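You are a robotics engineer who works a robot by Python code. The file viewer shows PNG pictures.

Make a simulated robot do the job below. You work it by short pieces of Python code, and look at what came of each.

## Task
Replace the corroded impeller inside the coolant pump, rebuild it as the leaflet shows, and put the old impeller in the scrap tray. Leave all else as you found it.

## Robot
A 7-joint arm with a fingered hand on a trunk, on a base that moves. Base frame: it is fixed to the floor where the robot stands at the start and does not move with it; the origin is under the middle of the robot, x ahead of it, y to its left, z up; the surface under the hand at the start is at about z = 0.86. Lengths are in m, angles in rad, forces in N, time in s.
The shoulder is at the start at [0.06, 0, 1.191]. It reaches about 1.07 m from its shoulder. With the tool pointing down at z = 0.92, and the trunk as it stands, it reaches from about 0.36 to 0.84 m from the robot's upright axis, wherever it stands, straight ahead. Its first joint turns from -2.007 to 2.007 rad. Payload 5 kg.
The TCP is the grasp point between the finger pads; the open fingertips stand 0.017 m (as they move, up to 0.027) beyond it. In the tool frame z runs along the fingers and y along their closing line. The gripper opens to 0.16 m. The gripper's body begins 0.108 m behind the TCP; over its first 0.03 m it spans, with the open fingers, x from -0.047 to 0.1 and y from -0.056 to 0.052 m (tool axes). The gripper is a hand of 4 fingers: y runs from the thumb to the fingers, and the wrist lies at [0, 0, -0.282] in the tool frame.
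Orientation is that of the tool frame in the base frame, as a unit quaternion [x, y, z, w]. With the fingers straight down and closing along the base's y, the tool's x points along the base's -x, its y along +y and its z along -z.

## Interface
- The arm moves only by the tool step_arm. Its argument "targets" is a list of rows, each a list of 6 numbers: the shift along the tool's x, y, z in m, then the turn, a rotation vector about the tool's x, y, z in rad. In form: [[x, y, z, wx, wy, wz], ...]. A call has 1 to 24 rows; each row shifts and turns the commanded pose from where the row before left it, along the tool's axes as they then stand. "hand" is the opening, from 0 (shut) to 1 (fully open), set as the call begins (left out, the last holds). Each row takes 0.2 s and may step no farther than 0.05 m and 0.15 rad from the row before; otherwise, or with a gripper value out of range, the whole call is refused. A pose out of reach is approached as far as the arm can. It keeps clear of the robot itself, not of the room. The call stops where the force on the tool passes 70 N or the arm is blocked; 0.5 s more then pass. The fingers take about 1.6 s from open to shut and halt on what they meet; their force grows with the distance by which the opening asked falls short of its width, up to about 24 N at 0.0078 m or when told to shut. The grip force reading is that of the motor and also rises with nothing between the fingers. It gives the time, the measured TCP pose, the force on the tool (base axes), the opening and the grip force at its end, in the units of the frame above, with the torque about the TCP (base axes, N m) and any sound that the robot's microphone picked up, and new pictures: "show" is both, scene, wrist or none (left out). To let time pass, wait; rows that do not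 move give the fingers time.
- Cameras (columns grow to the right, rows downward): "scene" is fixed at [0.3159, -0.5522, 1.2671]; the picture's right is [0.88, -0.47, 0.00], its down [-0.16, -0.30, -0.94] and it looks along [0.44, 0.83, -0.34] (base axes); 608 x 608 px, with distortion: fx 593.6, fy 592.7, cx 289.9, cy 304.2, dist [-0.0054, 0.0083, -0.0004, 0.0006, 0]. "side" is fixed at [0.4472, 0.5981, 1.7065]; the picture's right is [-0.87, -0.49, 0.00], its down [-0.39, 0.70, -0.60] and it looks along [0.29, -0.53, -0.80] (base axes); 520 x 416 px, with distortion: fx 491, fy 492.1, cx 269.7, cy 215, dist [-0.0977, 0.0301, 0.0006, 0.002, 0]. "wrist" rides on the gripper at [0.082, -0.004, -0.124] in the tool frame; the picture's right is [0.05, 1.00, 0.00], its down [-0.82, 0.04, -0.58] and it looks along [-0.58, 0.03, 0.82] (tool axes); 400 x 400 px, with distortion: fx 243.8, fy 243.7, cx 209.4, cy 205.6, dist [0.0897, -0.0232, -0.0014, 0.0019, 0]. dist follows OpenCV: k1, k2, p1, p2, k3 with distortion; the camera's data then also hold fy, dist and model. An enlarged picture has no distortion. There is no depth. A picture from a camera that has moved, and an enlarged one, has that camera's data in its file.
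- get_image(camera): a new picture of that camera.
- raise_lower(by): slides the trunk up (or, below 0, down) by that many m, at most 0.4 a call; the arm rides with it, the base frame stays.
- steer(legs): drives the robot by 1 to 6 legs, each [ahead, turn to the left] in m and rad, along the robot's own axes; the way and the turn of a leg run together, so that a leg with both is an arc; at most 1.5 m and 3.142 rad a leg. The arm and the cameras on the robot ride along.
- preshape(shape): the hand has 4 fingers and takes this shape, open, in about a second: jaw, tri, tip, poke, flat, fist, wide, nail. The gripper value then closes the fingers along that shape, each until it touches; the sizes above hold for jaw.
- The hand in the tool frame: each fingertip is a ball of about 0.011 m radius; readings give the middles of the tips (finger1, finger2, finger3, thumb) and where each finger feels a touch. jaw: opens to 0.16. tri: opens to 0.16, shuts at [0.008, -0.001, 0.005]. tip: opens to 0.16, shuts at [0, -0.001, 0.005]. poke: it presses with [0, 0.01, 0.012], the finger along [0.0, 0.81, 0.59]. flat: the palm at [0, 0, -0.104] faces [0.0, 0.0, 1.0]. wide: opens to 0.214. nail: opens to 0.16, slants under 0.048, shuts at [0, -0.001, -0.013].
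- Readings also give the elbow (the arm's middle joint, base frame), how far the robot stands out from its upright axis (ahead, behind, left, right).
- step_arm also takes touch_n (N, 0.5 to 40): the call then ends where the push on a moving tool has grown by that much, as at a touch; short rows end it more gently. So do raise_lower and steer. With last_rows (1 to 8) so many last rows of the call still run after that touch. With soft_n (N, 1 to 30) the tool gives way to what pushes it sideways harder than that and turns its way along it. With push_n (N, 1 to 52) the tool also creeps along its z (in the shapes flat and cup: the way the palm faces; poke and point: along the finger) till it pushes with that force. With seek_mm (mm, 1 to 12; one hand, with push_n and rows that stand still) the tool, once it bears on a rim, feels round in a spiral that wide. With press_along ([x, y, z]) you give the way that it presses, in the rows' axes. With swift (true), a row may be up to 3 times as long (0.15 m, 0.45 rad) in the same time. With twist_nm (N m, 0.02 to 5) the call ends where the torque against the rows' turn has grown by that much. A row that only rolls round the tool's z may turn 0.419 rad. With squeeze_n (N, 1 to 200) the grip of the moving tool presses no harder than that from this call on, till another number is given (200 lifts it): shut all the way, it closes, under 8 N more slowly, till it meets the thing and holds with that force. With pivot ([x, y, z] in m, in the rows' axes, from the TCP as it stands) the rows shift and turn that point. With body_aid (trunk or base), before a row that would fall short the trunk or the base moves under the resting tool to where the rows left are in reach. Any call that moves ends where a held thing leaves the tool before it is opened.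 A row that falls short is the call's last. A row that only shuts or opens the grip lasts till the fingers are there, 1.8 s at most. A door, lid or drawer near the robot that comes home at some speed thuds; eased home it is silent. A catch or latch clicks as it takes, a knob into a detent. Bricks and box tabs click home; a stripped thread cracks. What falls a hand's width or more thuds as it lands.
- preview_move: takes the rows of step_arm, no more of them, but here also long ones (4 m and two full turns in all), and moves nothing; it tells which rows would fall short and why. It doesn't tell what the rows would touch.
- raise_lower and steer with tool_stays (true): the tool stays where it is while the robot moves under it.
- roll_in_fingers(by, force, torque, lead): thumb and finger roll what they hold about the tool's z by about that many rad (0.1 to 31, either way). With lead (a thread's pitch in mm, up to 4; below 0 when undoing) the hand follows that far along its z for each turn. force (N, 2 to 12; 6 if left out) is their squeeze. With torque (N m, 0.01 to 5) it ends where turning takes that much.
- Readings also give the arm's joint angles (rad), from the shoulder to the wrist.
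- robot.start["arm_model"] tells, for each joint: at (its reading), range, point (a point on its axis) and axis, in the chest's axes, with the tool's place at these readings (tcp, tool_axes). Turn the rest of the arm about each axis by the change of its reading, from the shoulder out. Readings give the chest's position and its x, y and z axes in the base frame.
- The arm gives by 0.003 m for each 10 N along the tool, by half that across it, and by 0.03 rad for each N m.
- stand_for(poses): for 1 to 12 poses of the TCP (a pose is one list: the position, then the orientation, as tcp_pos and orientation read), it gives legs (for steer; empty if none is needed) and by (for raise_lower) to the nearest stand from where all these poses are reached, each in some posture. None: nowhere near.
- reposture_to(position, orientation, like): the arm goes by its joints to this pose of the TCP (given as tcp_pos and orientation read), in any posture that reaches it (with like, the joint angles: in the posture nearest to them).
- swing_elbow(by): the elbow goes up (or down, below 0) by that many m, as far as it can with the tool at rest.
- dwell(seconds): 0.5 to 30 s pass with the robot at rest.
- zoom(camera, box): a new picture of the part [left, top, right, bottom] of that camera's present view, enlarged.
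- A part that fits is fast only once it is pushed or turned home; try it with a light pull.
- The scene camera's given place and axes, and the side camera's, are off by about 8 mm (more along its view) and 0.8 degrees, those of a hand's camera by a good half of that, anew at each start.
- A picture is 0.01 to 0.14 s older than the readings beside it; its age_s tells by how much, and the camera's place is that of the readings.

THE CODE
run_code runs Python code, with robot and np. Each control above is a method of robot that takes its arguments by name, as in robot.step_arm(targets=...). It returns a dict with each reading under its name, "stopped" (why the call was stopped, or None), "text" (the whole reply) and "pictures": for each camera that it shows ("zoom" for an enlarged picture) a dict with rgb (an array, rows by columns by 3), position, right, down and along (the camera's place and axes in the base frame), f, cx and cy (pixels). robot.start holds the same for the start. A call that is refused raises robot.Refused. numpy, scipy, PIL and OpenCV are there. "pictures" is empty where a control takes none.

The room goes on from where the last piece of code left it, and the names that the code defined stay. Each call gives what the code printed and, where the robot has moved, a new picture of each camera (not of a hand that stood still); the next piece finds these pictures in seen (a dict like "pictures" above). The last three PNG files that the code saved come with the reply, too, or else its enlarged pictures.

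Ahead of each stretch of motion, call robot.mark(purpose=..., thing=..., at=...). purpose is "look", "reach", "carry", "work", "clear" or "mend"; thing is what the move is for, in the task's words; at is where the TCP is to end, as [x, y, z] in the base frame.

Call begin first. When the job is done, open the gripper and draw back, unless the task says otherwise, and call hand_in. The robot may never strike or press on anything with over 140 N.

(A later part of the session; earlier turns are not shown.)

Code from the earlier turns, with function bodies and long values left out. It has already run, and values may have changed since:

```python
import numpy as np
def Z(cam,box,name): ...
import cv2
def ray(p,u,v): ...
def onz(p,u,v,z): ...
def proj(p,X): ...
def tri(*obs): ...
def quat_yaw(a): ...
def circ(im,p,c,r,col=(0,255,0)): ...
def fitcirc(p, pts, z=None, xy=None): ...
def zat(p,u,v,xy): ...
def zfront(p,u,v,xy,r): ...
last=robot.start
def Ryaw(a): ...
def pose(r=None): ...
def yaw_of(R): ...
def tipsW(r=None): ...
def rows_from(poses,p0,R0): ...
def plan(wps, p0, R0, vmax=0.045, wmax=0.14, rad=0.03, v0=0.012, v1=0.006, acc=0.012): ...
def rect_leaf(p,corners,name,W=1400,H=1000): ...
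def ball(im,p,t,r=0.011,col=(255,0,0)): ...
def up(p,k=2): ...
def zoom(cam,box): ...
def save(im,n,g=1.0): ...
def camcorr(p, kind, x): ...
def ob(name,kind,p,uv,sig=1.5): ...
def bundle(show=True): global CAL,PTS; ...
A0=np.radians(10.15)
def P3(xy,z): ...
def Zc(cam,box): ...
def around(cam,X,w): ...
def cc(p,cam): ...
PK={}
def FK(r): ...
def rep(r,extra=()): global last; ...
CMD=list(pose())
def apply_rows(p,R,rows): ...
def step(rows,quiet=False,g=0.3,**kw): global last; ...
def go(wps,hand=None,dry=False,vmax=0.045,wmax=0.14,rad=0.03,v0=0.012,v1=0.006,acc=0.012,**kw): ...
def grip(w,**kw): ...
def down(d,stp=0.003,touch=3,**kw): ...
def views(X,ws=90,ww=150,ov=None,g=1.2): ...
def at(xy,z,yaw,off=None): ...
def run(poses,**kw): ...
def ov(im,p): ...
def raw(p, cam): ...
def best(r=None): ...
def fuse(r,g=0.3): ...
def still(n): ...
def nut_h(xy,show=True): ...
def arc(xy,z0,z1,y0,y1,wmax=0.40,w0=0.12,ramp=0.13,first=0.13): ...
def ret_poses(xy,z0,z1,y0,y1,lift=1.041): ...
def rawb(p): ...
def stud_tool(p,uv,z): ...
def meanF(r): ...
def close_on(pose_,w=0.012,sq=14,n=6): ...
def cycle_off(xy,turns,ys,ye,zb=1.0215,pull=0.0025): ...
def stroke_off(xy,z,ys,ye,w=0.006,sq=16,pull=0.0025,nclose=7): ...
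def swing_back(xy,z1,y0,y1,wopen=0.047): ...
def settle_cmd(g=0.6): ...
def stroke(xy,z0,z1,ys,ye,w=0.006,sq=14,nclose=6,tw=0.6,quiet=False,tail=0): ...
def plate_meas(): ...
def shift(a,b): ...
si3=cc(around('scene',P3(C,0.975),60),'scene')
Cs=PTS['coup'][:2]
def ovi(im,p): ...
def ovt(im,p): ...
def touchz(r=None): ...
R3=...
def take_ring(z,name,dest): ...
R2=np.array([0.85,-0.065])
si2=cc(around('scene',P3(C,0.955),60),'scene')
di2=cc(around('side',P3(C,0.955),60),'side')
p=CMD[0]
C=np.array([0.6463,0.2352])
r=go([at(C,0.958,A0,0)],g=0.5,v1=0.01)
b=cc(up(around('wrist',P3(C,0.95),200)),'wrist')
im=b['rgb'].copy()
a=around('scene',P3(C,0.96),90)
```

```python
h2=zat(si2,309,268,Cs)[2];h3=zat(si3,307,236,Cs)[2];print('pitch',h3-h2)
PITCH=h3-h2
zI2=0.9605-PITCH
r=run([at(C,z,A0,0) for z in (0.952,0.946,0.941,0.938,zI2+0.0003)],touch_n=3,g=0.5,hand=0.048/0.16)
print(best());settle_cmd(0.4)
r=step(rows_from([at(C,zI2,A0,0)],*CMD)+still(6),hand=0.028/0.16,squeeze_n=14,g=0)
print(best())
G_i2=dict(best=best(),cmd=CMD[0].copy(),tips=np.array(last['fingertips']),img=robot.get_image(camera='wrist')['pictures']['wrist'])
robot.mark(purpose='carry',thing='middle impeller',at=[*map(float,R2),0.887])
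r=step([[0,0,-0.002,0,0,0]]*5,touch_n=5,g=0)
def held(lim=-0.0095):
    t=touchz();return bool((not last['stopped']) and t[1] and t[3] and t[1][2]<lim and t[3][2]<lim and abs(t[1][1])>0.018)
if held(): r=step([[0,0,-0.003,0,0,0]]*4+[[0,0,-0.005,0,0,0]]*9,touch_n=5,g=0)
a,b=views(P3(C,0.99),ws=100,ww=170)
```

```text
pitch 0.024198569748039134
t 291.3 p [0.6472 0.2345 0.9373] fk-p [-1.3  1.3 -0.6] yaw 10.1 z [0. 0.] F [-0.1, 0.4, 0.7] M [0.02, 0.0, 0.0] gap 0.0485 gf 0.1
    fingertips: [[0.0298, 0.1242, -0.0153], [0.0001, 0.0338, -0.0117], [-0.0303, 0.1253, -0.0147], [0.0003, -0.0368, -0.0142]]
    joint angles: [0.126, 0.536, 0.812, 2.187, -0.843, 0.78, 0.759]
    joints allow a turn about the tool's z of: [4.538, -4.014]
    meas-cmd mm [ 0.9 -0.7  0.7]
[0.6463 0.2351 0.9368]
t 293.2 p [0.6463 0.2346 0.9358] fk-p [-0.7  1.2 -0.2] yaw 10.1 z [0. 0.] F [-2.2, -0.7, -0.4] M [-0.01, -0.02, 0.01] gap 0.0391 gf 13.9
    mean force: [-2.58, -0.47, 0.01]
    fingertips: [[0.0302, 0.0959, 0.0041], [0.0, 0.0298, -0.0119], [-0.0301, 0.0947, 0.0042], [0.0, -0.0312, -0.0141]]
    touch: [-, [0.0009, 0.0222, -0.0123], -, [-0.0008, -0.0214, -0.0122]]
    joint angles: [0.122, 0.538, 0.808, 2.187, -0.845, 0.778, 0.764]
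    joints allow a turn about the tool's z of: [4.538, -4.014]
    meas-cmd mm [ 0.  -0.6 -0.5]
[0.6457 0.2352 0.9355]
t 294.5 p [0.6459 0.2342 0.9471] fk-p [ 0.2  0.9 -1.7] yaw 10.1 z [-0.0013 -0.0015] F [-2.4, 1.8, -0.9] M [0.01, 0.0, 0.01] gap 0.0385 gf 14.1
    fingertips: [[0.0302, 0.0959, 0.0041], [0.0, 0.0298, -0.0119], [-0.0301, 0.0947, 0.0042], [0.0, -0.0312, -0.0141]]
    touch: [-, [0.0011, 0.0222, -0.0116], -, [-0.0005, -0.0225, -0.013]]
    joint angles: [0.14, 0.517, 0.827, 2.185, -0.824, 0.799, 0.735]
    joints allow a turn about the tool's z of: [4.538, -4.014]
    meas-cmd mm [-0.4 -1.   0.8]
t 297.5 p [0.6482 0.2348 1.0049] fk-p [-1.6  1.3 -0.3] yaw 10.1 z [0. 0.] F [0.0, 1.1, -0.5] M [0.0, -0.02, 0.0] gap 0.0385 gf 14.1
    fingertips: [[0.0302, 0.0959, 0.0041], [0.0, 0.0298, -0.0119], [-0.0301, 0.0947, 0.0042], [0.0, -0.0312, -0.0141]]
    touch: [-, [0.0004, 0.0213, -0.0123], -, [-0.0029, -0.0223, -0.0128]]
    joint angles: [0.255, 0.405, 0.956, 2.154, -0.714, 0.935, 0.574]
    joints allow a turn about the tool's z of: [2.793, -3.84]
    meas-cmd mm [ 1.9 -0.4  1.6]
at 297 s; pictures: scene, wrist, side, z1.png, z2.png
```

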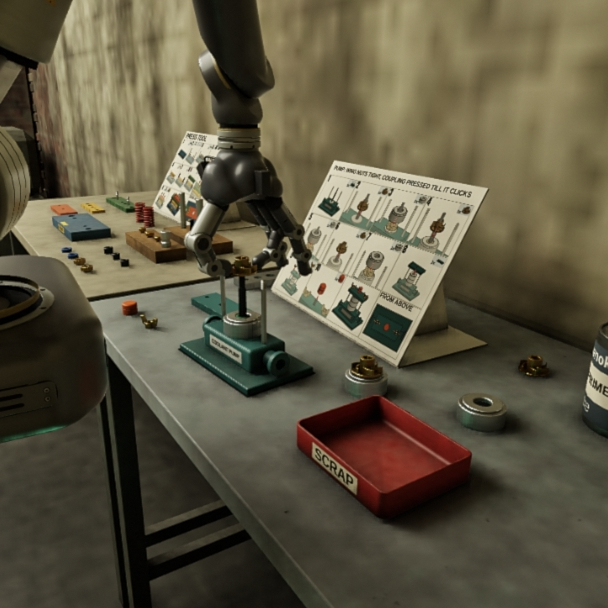

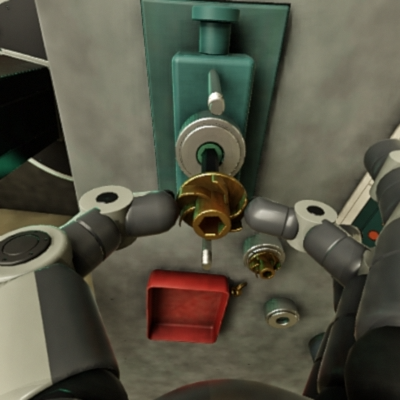

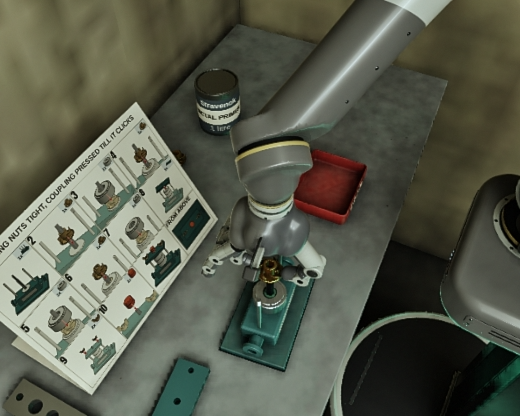

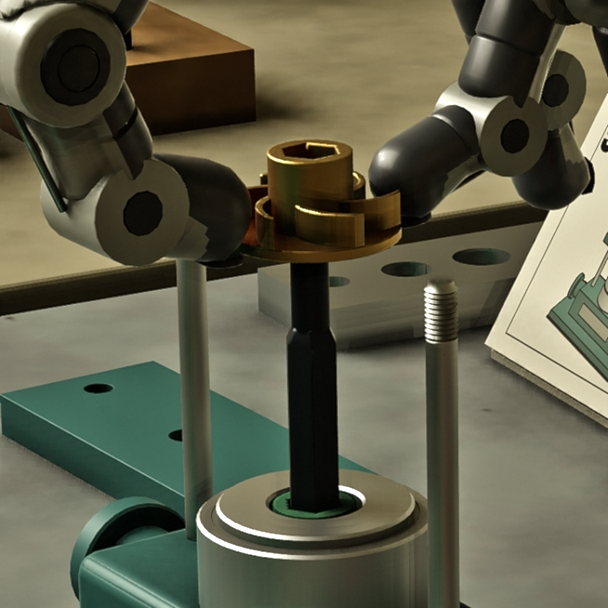

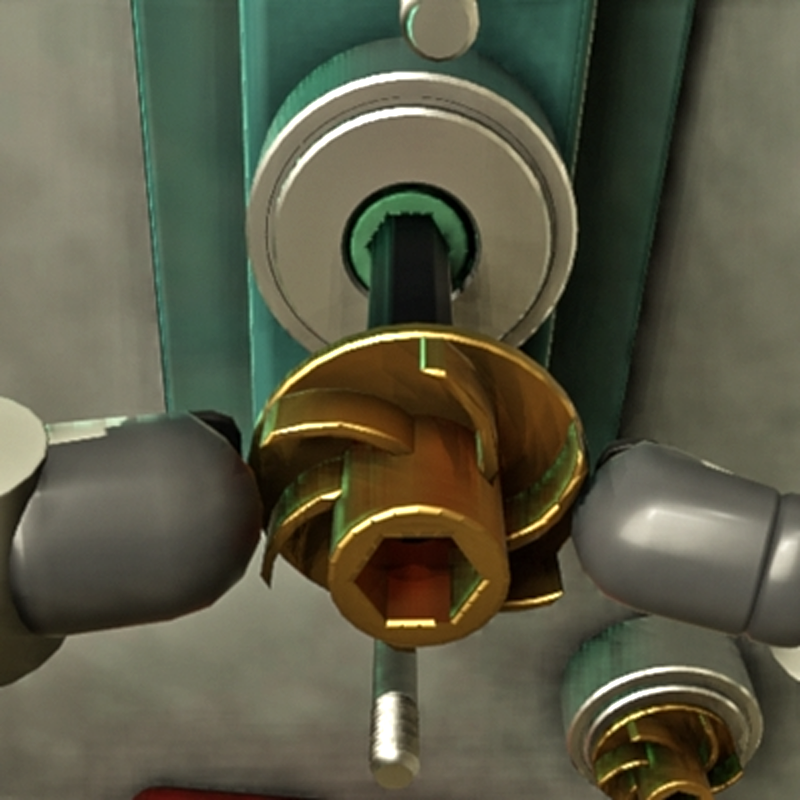

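```python
R2=np.array([0.849,-0.066])
p=CMD[0]
r=go([([p[0],p[1],1.045],None),([0.82,-0.025,1.035],Ryaw(0.0)),at(R2,0.96,0.0,0),at(R2,0.897,0.0,0)],rad=0.025,vmax=0.032,acc=0.006,v0=0.006,g=0.5)
if not r['stopped']:
    a,b=views(P3(R2,0.895),ws=80,ww=200)
    r=run([at(R2,z,0.0,0) for z in np.arange(0.895,0.882,-0.002)],touch_n=2.5)
    PK['i2_pose']=(best(),yaw_of(pose()[1]));print(PK['i2_pose'])
    robot.mark(purpose='clear',thing='middle impeller',at=[0.85,-0.066,0.98])
    r=step(still(3),hand=0.049/0.16,g=0.4)
    PK['i2_open']=(best(),yaw_of(pose()[1]),robot.get_image(camera='wrist')['pictures']['wrist'])
    a=around('scene',P3(R2,0.895),80);save(a['rgb'],'z3',1.2)
```

```text
t 301.7 p [ 0.8496 -0.066   0.9001] fk-p [-2.2  0.  -1.3] yaw -0.3 z [0.0071 0.0014] F [-0.3, -0.3, -1.8] M [0.0, 0.01, 0.01] gap 0.0381 gf 14.0
    fingertips: [[0.0302, 0.0959, 0.0041], [0.0, 0.0298, -0.0119], [-0.0301, 0.0947, 0.0042], [0.0, -0.0312, -0.0141]]
    touch: [-, [0.0015, 0.0216, -0.0116], -, [-0.0022, -0.0221, -0.0129]]
    joint angles: [0.593, 0.81, 0.63, 1.749, -0.883, 0.923, 0.112]
    joints allow a turn about the tool's z of: [4.712, -3.142]
    meas-cmd mm [0.6 0.  3.1]
t 303.9 p [ 0.8502 -0.0679  0.8839] fk-p [-1.4  3.   0. ] yaw -0.4 z [0.0099 0.0014] F [-0.2, -0.4, 0.4] M [0.02, -0.01, -0.01] gap 0.0388 gf 13.8
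    fingertips: [[0.0302, 0.0959, 0.0041], [0.0008, 0.0305, -0.0132], [-0.0301, 0.0947, 0.0042], [0.0, -0.0312, -0.0141]]
    touch: [-, [0.0014, 0.0219, -0.0123], -, [-0.0022, -0.0219, -0.0126]]
    joint angles: [0.579, 0.836, 0.613, 1.744, -0.89, 0.895, 0.129]
    joints allow a turn about the tool's z of: [4.712, -3.142]
    stopped in row 7: the force on the tool changed by as much as was asked; the commanded pose now lies on the row's line, as far along as the tool got
    meas-cmd mm [ 1.2 -1.9  0. ]
(array([ 0.8493, -0.0664,  0.8837]), np.float64(-0.007074269944884766))
t 305.6 p [ 0.8502 -0.0678  0.8838] fk-p [-1.2  2.5  0.1] yaw -0.4 z [0.0099 0.0014] F [-0.1, 0.2, -0.1] M [0.06, 0.02, 0.01] gap 0.049 gf 0.0
    mean force: [-0.01, -0.08, -0.02]
    fingertips: [[0.0305, 0.124, -0.0141], [0.0006, 0.0357, -0.0116], [-0.0301, 0.1253, -0.0154], [-0.0004, -0.0364, -0.0142]]
    joint angles: [0.579, 0.836, 0.613, 1.744, -0.892, 0.895, 0.129]
    joints allow a turn about the tool's z of: [4.712, -3.142]
    meas-cmd mm [ 1.1 -1.7 -0. ]
at 306 s; pictures: scene, wrist, side, z1.png, z2.png, z3.png
```

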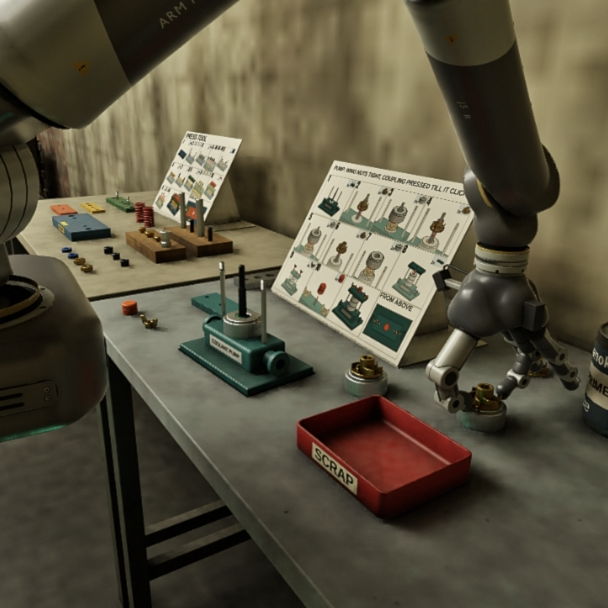

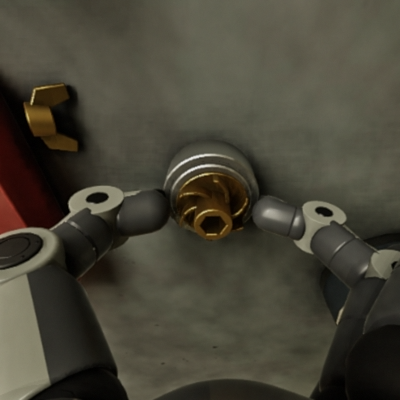

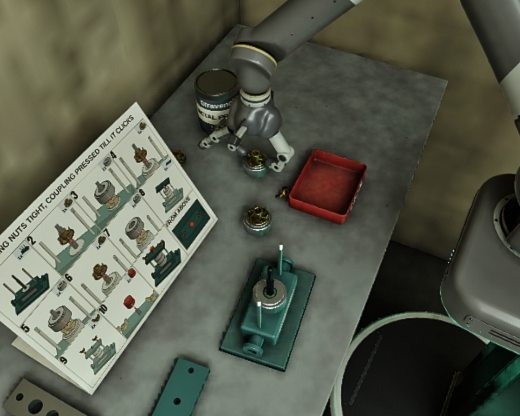

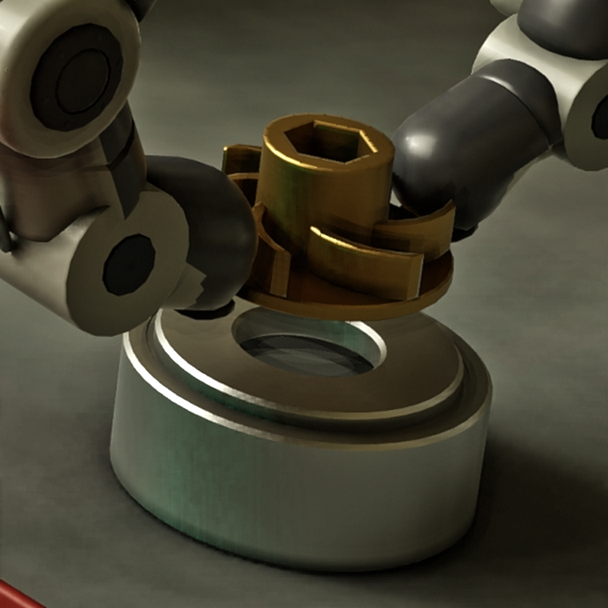

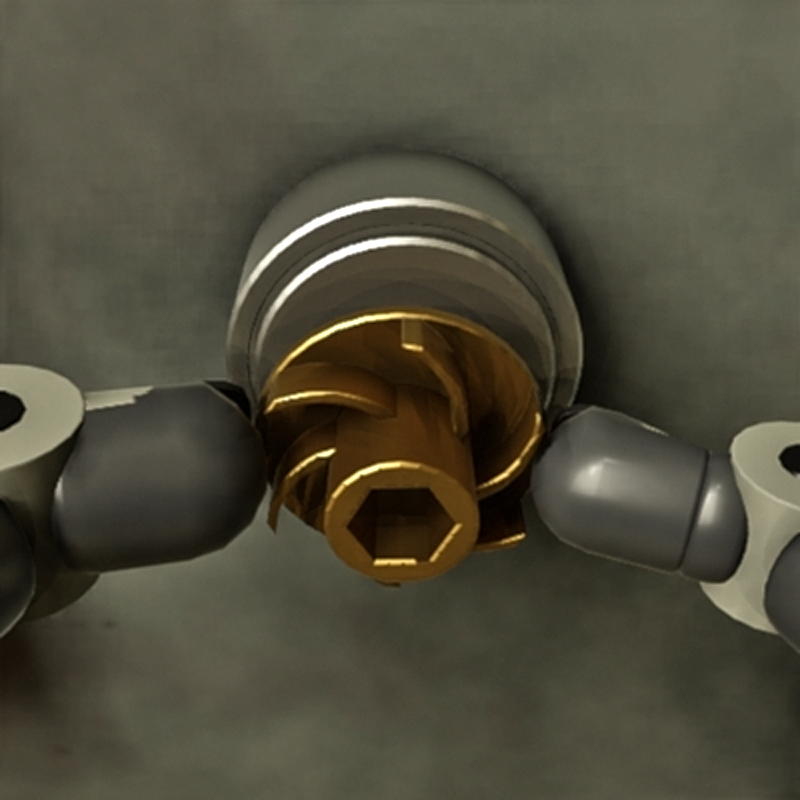

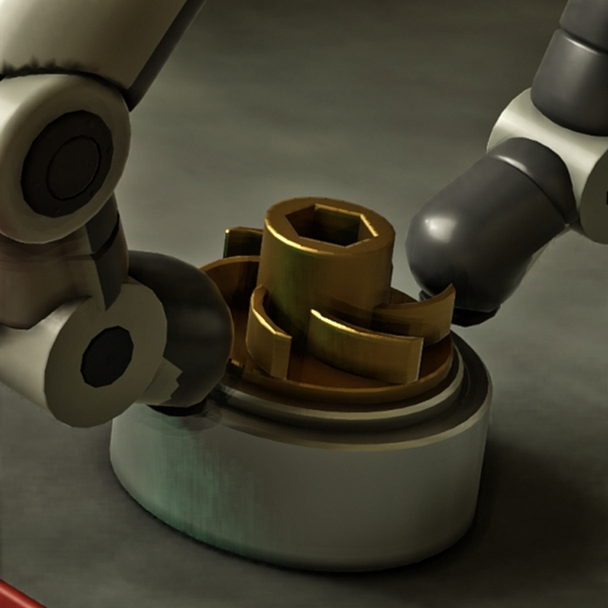

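```python
p=CMD[0]
r=go([([p[0],p[1],0.97],None),([0.78,0.02,1.05],None)],rad=0.03,v1=0.015,quiet=True,g=0)
robot.mark(purpose='reach',thing='lowest casing ring',at=[*map(float,C),0.931])
rep(robot.preshape(shape='jaw'))
r=go([at(C,1.07,A0,0.0008),at(C,0.96,A0,0.0008)],hand=0.074/0.16,squeeze_n=200,rad=0.03,vmax=0.03,g=0.6)
b=cc(up(around('wrist',P3(C,0.94),200)),'wrist');im=b['rgb'].copy();circ(im,b,[*C,0.935],0.0294);save(im,'z0',1.2)
R1=np.array([0.615,0.058])
r=go([at(C,0.9312,A0,0.0008)],g=0.5)
r=step(rows_from([at(C,0.9312,A0,0.0008)],*CMD)+still(9),hand=0,g=0)
G_r1=dict(best=best(),cmd=CMD[0].copy(),tips=np.array(r['fingertips']),img=robot.get_image(camera='wrist')['pictures']['wrist'])
robot.mark(purpose='carry',thing='lowest casing ring',at=[*map(float,R1),0.881])
r=step([[0,0,-0.003,0,0,0]]*2+[[0,0,-0.005,0,0,0]]*4,touch_n=12,g=0)
if not last['stopped']:
    p=CMD[0]
    r=go([([p[0],p[1],1.075],None),([0.618,0.07,1.06],Ryaw(0.0)),(P3(R1,0.96),None),(P3(R1,0.889),None)],rad=0.028,vmax=0.04,acc=0.006,v0=0.006,g=0.4)
if not r['stopped']: r=down(0.014,0.002,3)
print(best())
si1=cc(around('scene',P3(C,0.93),70),'scene');di1=cc(around('side',P3(C,0.93),70),'side')
save(si1['rgb'],'z1',1.4);save(cv2.resize(di1['rgb'],None,fx=1.5,fy=1.5,interpolation=cv2.INTER_CUBIC),'z2',1.4)
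```

```text
t 308.4 p [0.7828 0.0212 1.0503] fk-p [-1.4  1.4 -0.7] yaw -0.2 z [-0.0042 -0.0014] F [-0.3, 0.2, 0.0] M [0.0, 0.0, -0.02] gap 0.158 gf 0.1
    fingertips: [[0.0303, 0.09, 0.0082], [0.0, 0.0862, 0.006], [-0.0301, 0.0927, 0.006], [-0.0011, -0.0876, 0.0064]]
    joint angles: [0.632, 0.436, 0.82, 1.913, -0.693, 1.126, 0.066]
t 311.5 p [0.6476 0.2344 0.9608] fk-p [0.9 0.  0.8] yaw 10.2 z [-0.0082 -0.0036] F [-0.1, 0.2, 0.9] M [-0.01, 0.02, 0.02] gap 0.073 gf 0.1
    fingertips: [[0.0292, 0.0462, 0.0067], [-0.0006, 0.0467, 0.0051], [-0.0304, 0.0469, 0.0057], [-0.0003, -0.0485, 0.0029]]
    joint angles: [0.157, 0.487, 0.84, 2.175, -0.773, 0.829, 0.667]
    joints allow a turn about the tool's z of: [4.712, -3.84]
    meas-cmd mm [ 0.5 -0.9  0.8]
t 312.6 p [0.6463 0.2324 0.9317] fk-p [0.1 1.6 0.3] yaw 10.3 z [0.0026 0.0031] F [0.3, -0.8, 0.5] M [0.02, 0.0, 0.05] gap 0.073 gf 0.1
    fingertips: [[0.0292, 0.0462, 0.0067], [-0.0006, 0.0467, 0.0051], [-0.0304, 0.0469, 0.0057], [-0.0003, -0.0485, 0.0029]]
    joint angles: [0.108, 0.538, 0.785, 2.196, -0.838, 0.752, 0.764]
    joints allow a turn about the tool's z of: [4.538, -4.014]
    meas-cmd mm [-0.8 -2.9  0.5]
t 315.0 p [0.6471 0.2347 0.9307] fk-p [1.2 0.  1.5] yaw 10.3 z [0.0026 0.0031] F [-0.5, -0.3, 0.8] M [0.02, -0.02, 0.0] gap 0.045 gf 23.7
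    mean force: [-0.06, 0.0, 0.19]
    fingertips: [[0.0296, 0.0225, 0.0052], [0.0, 0.0399, 0.0063], [-0.0307, 0.0218, 0.0068], [-0.0004, -0.0399, 0.0037]]
    touch: [[0.0241, 0.0187, 0.0057], [-0.0011, 0.0308, 0.0061], [-0.022, 0.0179, 0.0057], [0.0006, -0.0286, 0.004]]
    joint angles: [0.105, 0.539, 0.782, 2.192, -0.84, 0.752, 0.768]
    joints allow a turn about the tool's z of: [4.538, -4.014]
    meas-cmd mm [ 0.  -0.6 -0.5]
t 316.6 p [0.6483 0.2349 0.9575] fk-p [-0.3  1.7  1. ] yaw 10.3 z [0.0041 0.0018] F [0.3, -0.2, -1.8] M [-0.01, 0.05, 0.0] gap 0.0445 gf 23.4
    fingertips: [[0.0296, 0.0225, 0.0052], [-0.0003, 0.0383, 0.0062], [-0.0307, 0.0218, 0.0068], [-0.0004, -0.0399, 0.0037]]
    touch: [[0.0243, 0.0178, 0.006], [-0.0009, 0.0305, 0.0067], [-0.0244, 0.0178, 0.0058], [0.0006, -0.0288, 0.0037]]
    joint angles: [0.148, 0.487, 0.836, 2.183, -0.784, 0.81, 0.693]
    joints allow a turn about the tool's z of: [4.712, -3.84]
    meas-cmd mm [ 1.2 -0.4  0.3]
t 320.2 p [0.6146 0.0571 0.8896] fk-p [ 0.3  1.1 -0.3] yaw 0.2 z [ 0.0014 -0.0014] F [0.1, -1.2, -2.4] M [0.06, -0.01, 0.0] gap 0.0442 gf 24.0
    fingertips: [[0.0296, 0.0225, 0.0052], [-0.0003, 0.0383, 0.0062], [-0.0307, 0.0218, 0.0068], [-0.0004, -0.0399, 0.0037]]
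    touch: [[0.0242, 0.0179, 0.0064], [0.0009, 0.0302, 0.0058], [-0.0243, 0.0179, 0.0061], [0.0007, -0.0293, 0.0042]]
    joint angles: [0.377, 0.442, 0.583, 2.473, -0.806, 0.435, 0.712]
    joints allow a turn about the tool's z of: [4.712, -4.014]
    meas-cmd mm [-0.4 -0.9  0.6]
t 321.9 p [0.6155 0.0567 0.8823] fk-p [1.  0.4 0.2] yaw 0.2 z [ 0.0028 -0.0028] F [1.1, -0.1, -1.5] M [0.01, -0.01, 0.02] gap 0.0443 gf 23.6
    fingertips: [[0.0296, 0.0225, 0.0052], [-0.0003, 0.0383, 0.0062], [-0.0307, 0.0218, 0.0068], [-0.0004, -0.0399, 0.0037]]
    touch: [[0.0241, 0.0181, 0.0061], [-0.0003, 0.0308, 0.0058], [-0.0236, 0.0177, 0.0065], [-0.0002, -0.0286, 0.0034]]
    joint angles: [0.344, 0.457, 0.546, 2.471, -0.833, 0.412, 0.747]
    joints allow a turn about the tool's z of: [4.363, -4.014]
    stopped in row 6: the force on the tool changed by as much as was asked; the commanded pose now lies on the row's line, as far along as the tool got
    meas-cmd mm [ 0.7 -1.2 -0. ]
[0.6158 0.0569 0.8822]
at 322 s; pictures: scene, wrist, side, z0.png, z1.png, z2.png
```

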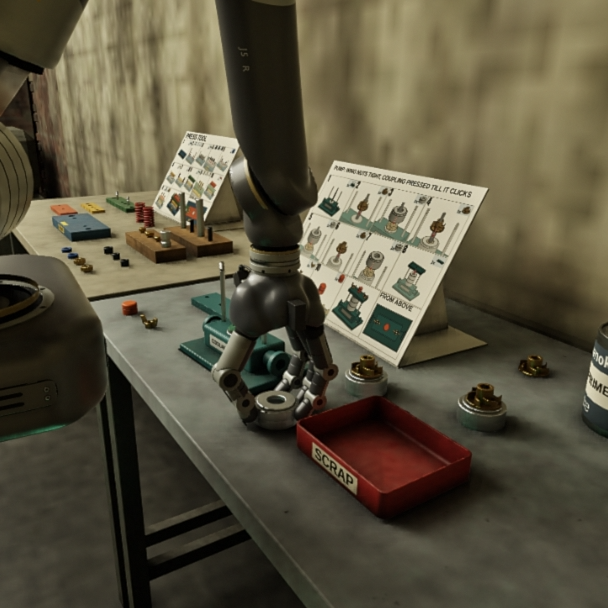

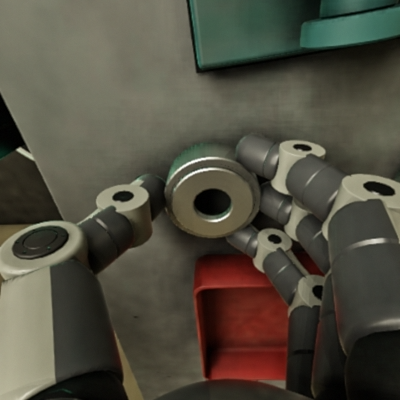

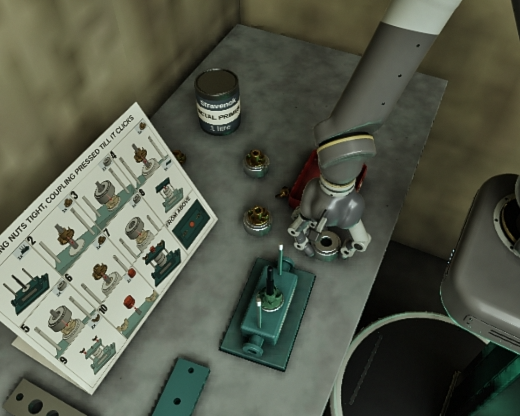

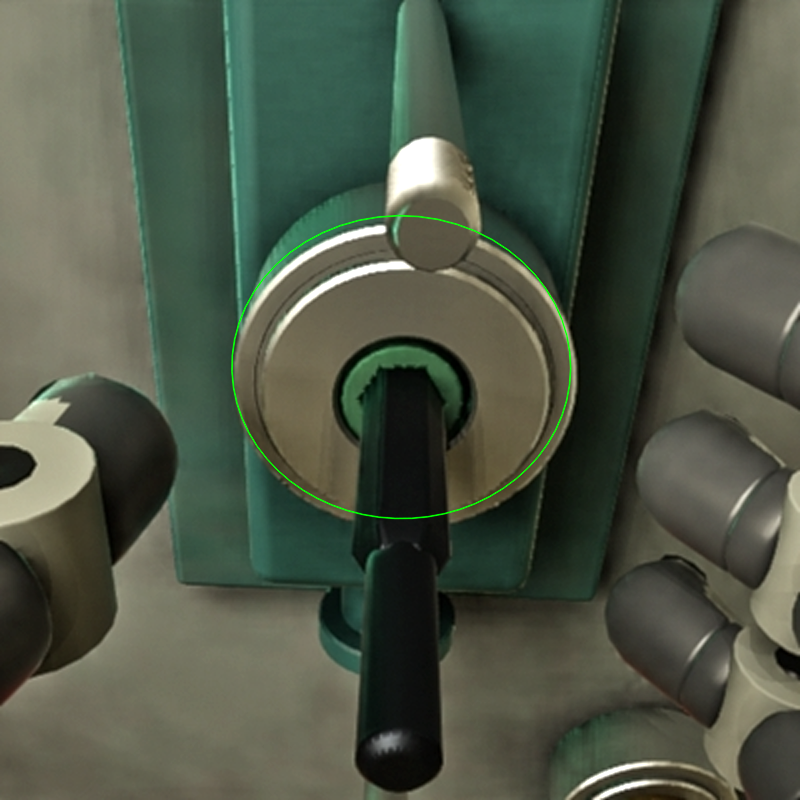

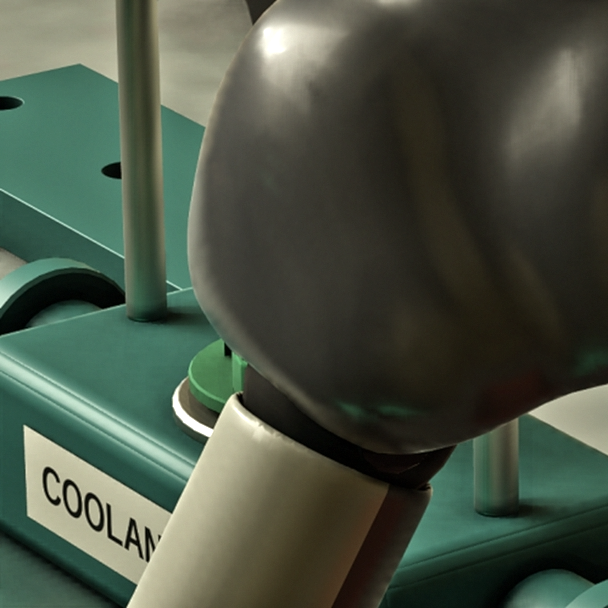

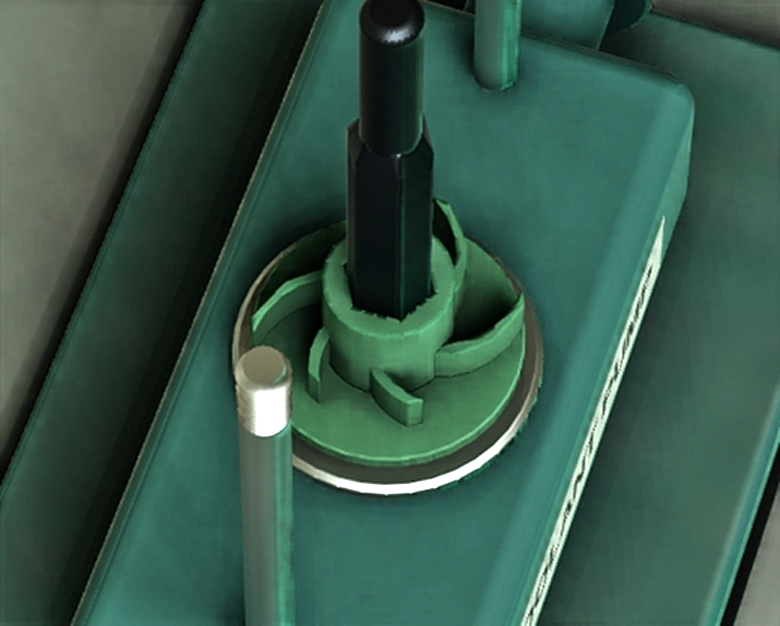

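```python
PK['r1_pose']=(best(),yaw_of(pose()[1]))
robot.mark(purpose='clear',thing='lowest casing ring',at=[0.615,0.058,0.98])
r=step(still(5),hand=0.074/0.16,g=0.4)
PK['r1_open']=(best(),yaw_of(pose()[1]),robot.get_image(camera='wrist')['pictures']['wrist'])
robot.mark(purpose='reach',thing='corroded impeller',at=[*map(float,C),0.929])
p=CMD[0]
r=go([([p[0],p[1],0.93],None)],v1=0.025,quiet=True,g=0)
r=go([([p[0],p[1],1.065],None),at(C,1.075,A0,0.0005),at(C,0.95,A0,0.0005)],hand=0.054/0.16,rad=0.03,v0=0.025,vmax=0.035,g=0.5)
r=run([at(C,z,A0,0.0005) for z in (0.944,0.938,0.934,0.931,0.9292)],touch_n=3,g=0.4)
print(best())
a,b=views(P3(C,0.925),ws=80,ww=170)
```

```text
t 323.9 p [0.6155 0.0568 0.8822] fk-p [ 0.9  0.7 -0.1] yaw 0.2 z [ 0.0014 -0.0014] F [-0.4, -0.2, 0.4] M [0.0, -0.01, 0.03] gap 0.0743 gf 0.0
    mean force: [0.02, 0.11, -0.1]
    fingertips: [[0.0302, 0.048, 0.0071], [-0.0005, 0.0478, 0.0069], [-0.0303, 0.0471, 0.0059], [0.0005, -0.05, 0.0038]]
    joint angles: [0.344, 0.459, 0.546, 2.47, -0.831, 0.412, 0.745]
    joints allow a turn about the tool's z of: [4.363, -4.014]
    meas-cmd mm [ 0.4 -0.8 -0.1]
t 328.2 p [0.6454 0.2365 0.95  ] fk-p [ 0.8 -0.3 -0.5] yaw 10.1 z [-0.0015  0.0013] F [-1.0, -0.1, -0.1] M [-0.03, 0.0, 0.0] gap 0.0545 gf 0.0
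    fingertips: [[0.03, 0.038, 0.0065], [0.0005, 0.0381, 0.0057], [-0.03, 0.0383, 0.0061], [0.0005, -0.0404, 0.0043]]
    joint angles: [0.173, 0.531, 0.871, 2.185, -0.855, 0.819, 0.754]
    joints allow a turn about the tool's z of: [4.538, -3.84]
    meas-cmd mm [-1.4  1.2  0. ]
t 329.7 p [0.6461 0.2349 0.9285] fk-p [1.3 0.8 0. ] yaw 10.1 z [-0.0013 -0.0015] F [0.0, 0.7, -0.7] M [-0.02, 0.0, 0.03] gap 0.0545 gf 0.1
    fingertips: [[0.03, 0.038, 0.0065], [0.0005, 0.0381, 0.0057], [-0.03, 0.0383, 0.0061], [0.0005, -0.0404, 0.0043]]
    joint angles: [0.131, 0.571, 0.819, 2.187, -0.894, 0.775, 0.805]
    joints allow a turn about the tool's z of: [4.538, -4.014]
    meas-cmd mm [-0.7 -0.4 -0.7]
[0.6465 0.2353 0.9283]
at 330 s; pictures: scene, wrist, side, z1.png, z2.png
```

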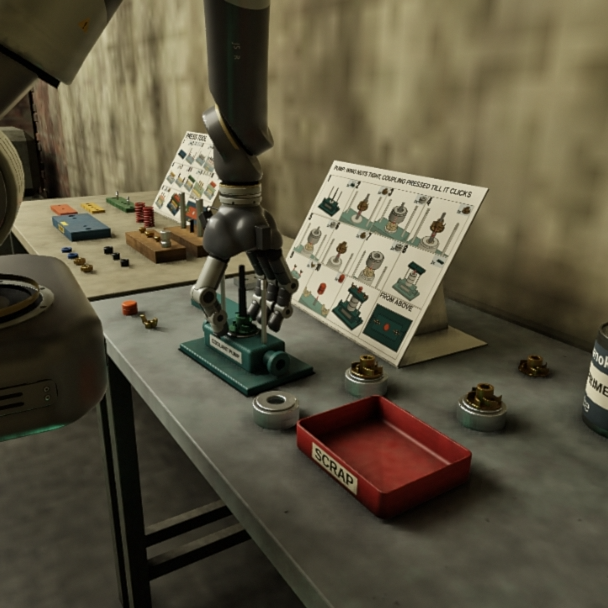

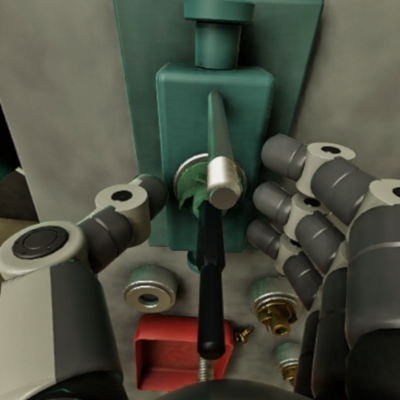

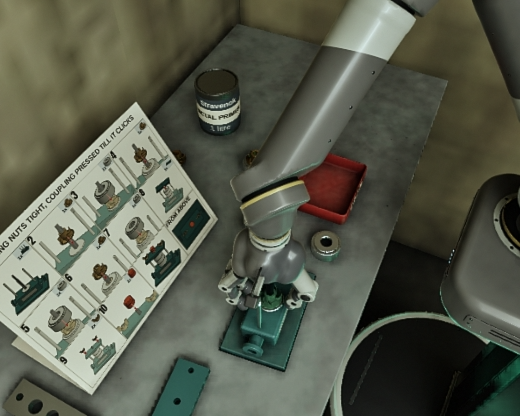

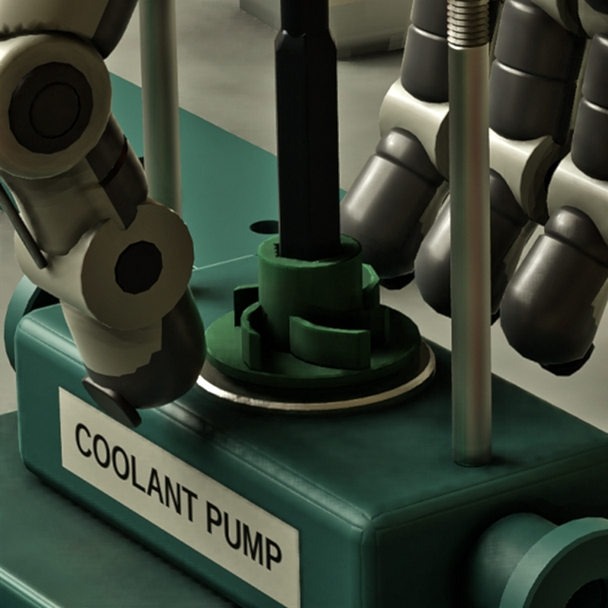

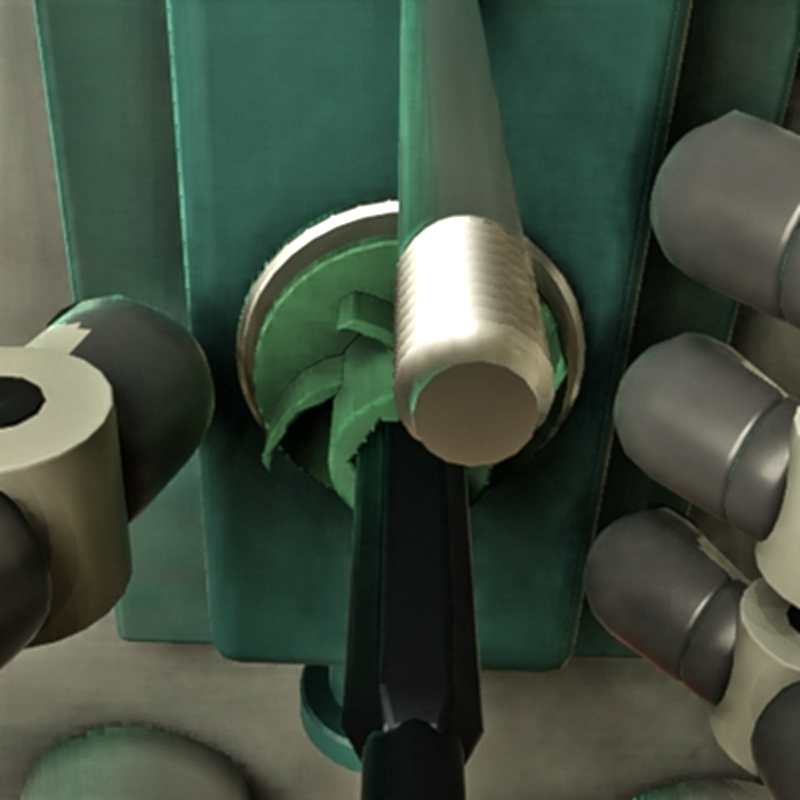

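```python
r=step(rows_from([at(C,0.9290,A0,0.0005)],*CMD)+still(7),hand=0.03/0.16,squeeze_n=14,g=0)
print(best())
robot.mark(purpose='carry',thing='corroded impeller',at=[0.682,-0.079,0.882])
if touchz()[1] and touchz()[3] and touchz()[1][2]<0.009 and touchz()[3][2]<0.008:
    r=step([[0,0,-0.002,0,0,0]]*5,touch_n=8,g=0)
a,b=views(P3(C,0.935),ws=80,ww=170)
```

```text
t 331.8 p [0.645  0.2334 0.9292] fk-p [1.  2.1 0.6] yaw 10.1 z [0. 0.] F [-5.6, -1.0, 0.8] M [0.02, -0.11, 0.0] gap 0.0359 gf 14.5
    mean force: [-4.18, -0.29, 0.54]
    fingertips: [[0.0298, 0.0219, 0.0032], [0.0006, 0.0325, 0.0073], [-0.0305, 0.0229, 0.004], [0.0002, -0.0298, 0.0043]]
    touch: [-, [0.0009, 0.0262, 0.0097], -, [0.0002, -0.0199, 0.0042]]
    joint angles: [0.131, 0.565, 0.82, 2.192, -0.892, 0.771, 0.808]
    joints allow a turn about the tool's z of: [4.538, -4.014]
    meas-cmd mm [-1.8 -1.9  0.2]
[0.6453 0.2345 0.9293]
at 332 s; pictures: scene, wrist, side, z1.png, z2.png
```

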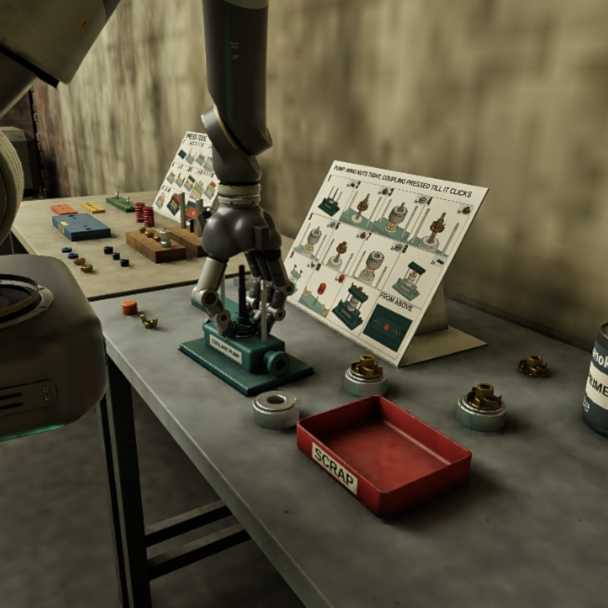

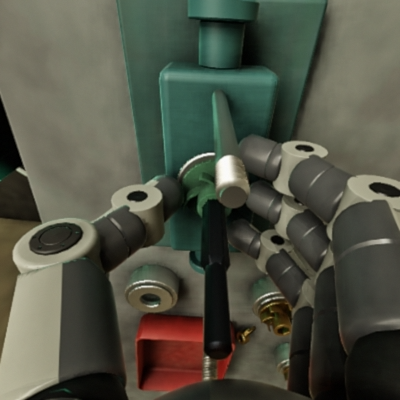

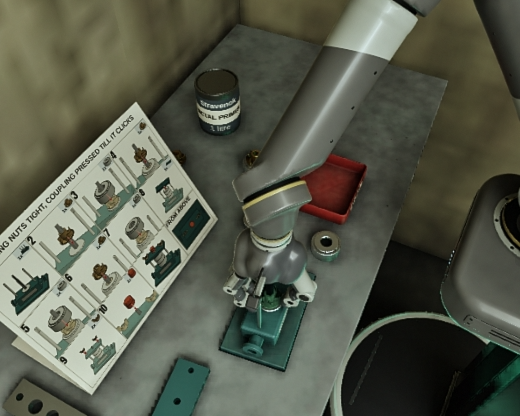

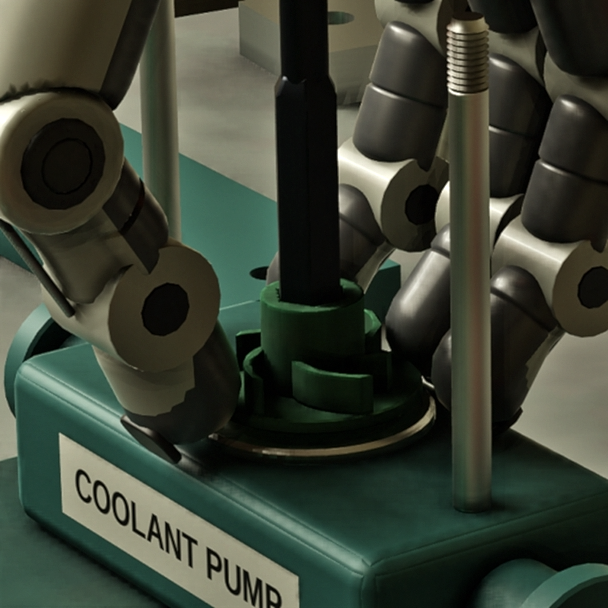

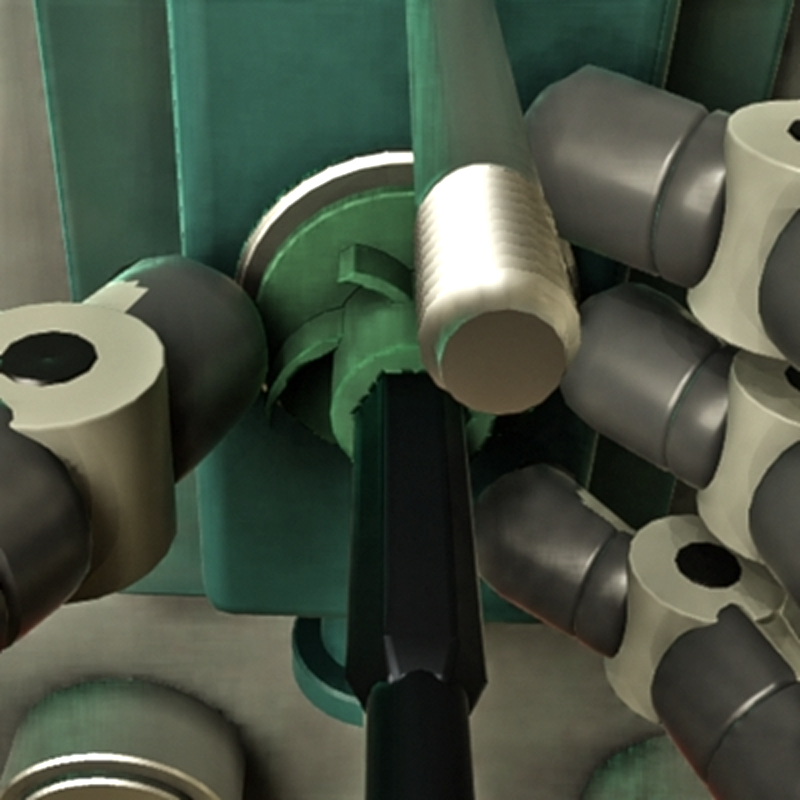

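```python
r=step([[0,-0.0014,-0.0005,0,0,0],[0,-0.0004,-0.0015,0,0,0]]+[[0,0,-0.002,0,0,0]]*4,touch_n=10,g=0)
print(best())
a,b=views(P3(C,0.935),ws=80,ww=170)
```

```text
t 333.4 p [0.6448 0.2335 0.9377] fk-p [-0.3  1.4  0.6] yaw 10.2 z [0. 0.] F [-3.0, 0.9, -2.4] M [-0.02, 0.0, -0.02] gap 0.0356 gf 13.9
    fingertips: [[0.0298, 0.0219, 0.0032], [-0.0003, 0.0322, 0.0065], [-0.0305, 0.0229, 0.004], [0.0, -0.0294, 0.0037]]
    touch: [-, [0.0006, 0.0242, 0.0068], -, [-0.001, -0.0186, 0.0043]]
    joint angles: [0.15, 0.545, 0.841, 2.196, -0.871, 0.785, 0.782]
    joints allow a turn about the tool's z of: [4.538, -4.014]
    meas-cmd mm [-0.2 -1.5 -1.3]
[0.6444 0.2342 0.9378]
at 333 s; pictures: scene, wrist, side, z1.png, z2.png
```

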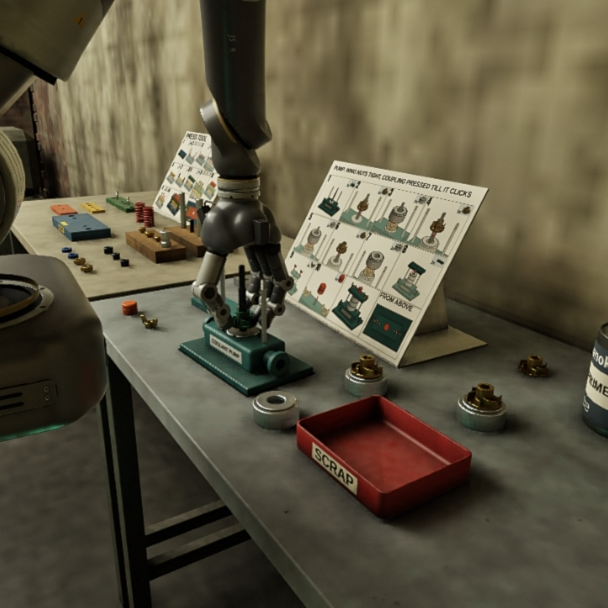

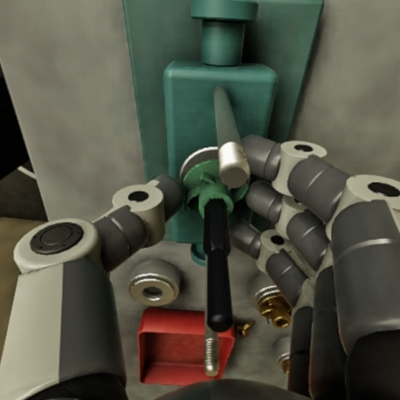

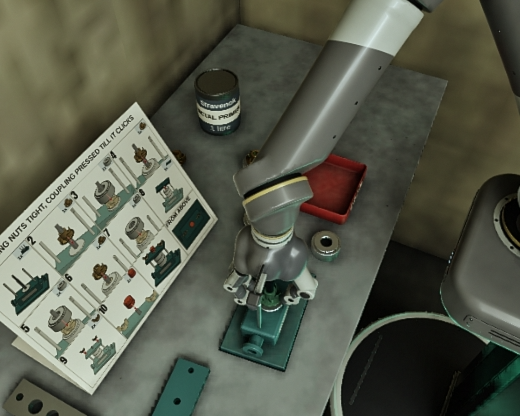

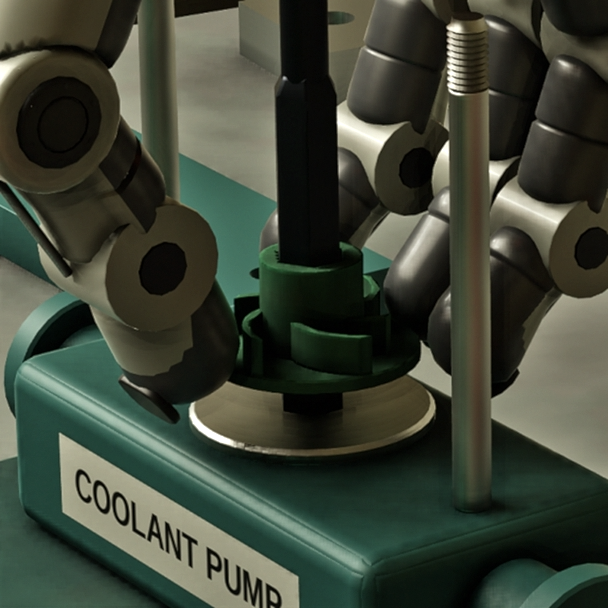

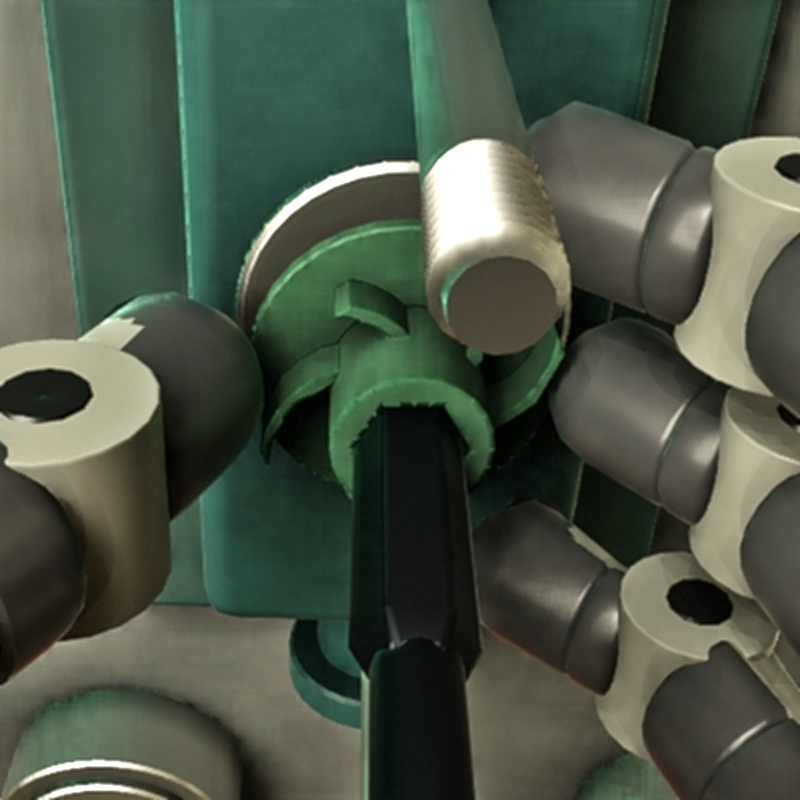

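```python
r=step([[0,-0.0008,-0.003,0,0,0]]+[[0,0,-0.005,0,0,0]]*15,touch_n=6,g=0.3)
t=touchz();ok=(not r['stopped']) and t[1] and t[3] and t[1][2]<0.008 and t[3][2]<0.0065
print(ok)
TR=np.array([0.6825,-0.079]);YT=np.radians(-86)
if ok:
    p=CMD[0]
    r=go([([p[0],p[1],1.06],None),([0.672,0.05,1.03],Ryaw(np.radians(-45))),at(TR,0.95,YT,0),at(TR,0.905,YT,0)],rad=0.022,vmax=0.035,acc=0.006,v0=0.006,g=0.5)
a,b=views(P3(TR,0.885),ws=170,ww=380)
```

```text
t 337.0 p [0.6442 0.2336 1.018 ] fk-p [1.4 0.5 0.3] yaw 10.1 z [-0.0028 -0.0002] F [-2.8, 1.0, -1.3] M [-0.01, -0.03, -0.01] gap 0.0347 gf 13.8
    fingertips: [[0.0305, 0.0209, 0.0035], [0.0001, 0.0338, 0.0069], [-0.0302, 0.0222, 0.0038], [0.0007, -0.0282, 0.0029]]
    touch: [-, [0.001, 0.0256, 0.0071], -, [-0.0014, -0.0178, 0.0047]]
    joint angles: [0.311, 0.391, 1.016, 2.155, -0.714, 0.965, 0.559]
    joints allow a turn about the tool's z of: [2.793, -3.84]
    meas-cmd mm [-0.  -1.2  1. ]
True
t 341.2 p [ 0.6843 -0.0788  0.9069] fk-p [-0.6  1.  -1.2] yaw -85.9 z [-0.0021  0.0039] F [0.5, -0.2, -0.3] M [0.01, -0.02, 0.01] gap 0.0328 gf 9.5
    fingertips: [[0.0296, 0.0223, 0.0051], [0.0002, 0.0337, 0.0072], [-0.0303, 0.0227, 0.0054], [0.0005, -0.029, 0.0041]]
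    touch: [-, [0.0015, 0.0248, 0.0068], -, [-0.0016, -0.0187, 0.0038]]
    joint angles: [0.62, 0.475, 0.463, 2.267, -0.585, 0.564, 1.548]
    joints allow a turn about the tool's z of: [3.665, -4.887]
    meas-cmd mm [1.8 0.2 1.9]
at 341 s; pictures: scene, wrist, side, z1.png, z2.png
```

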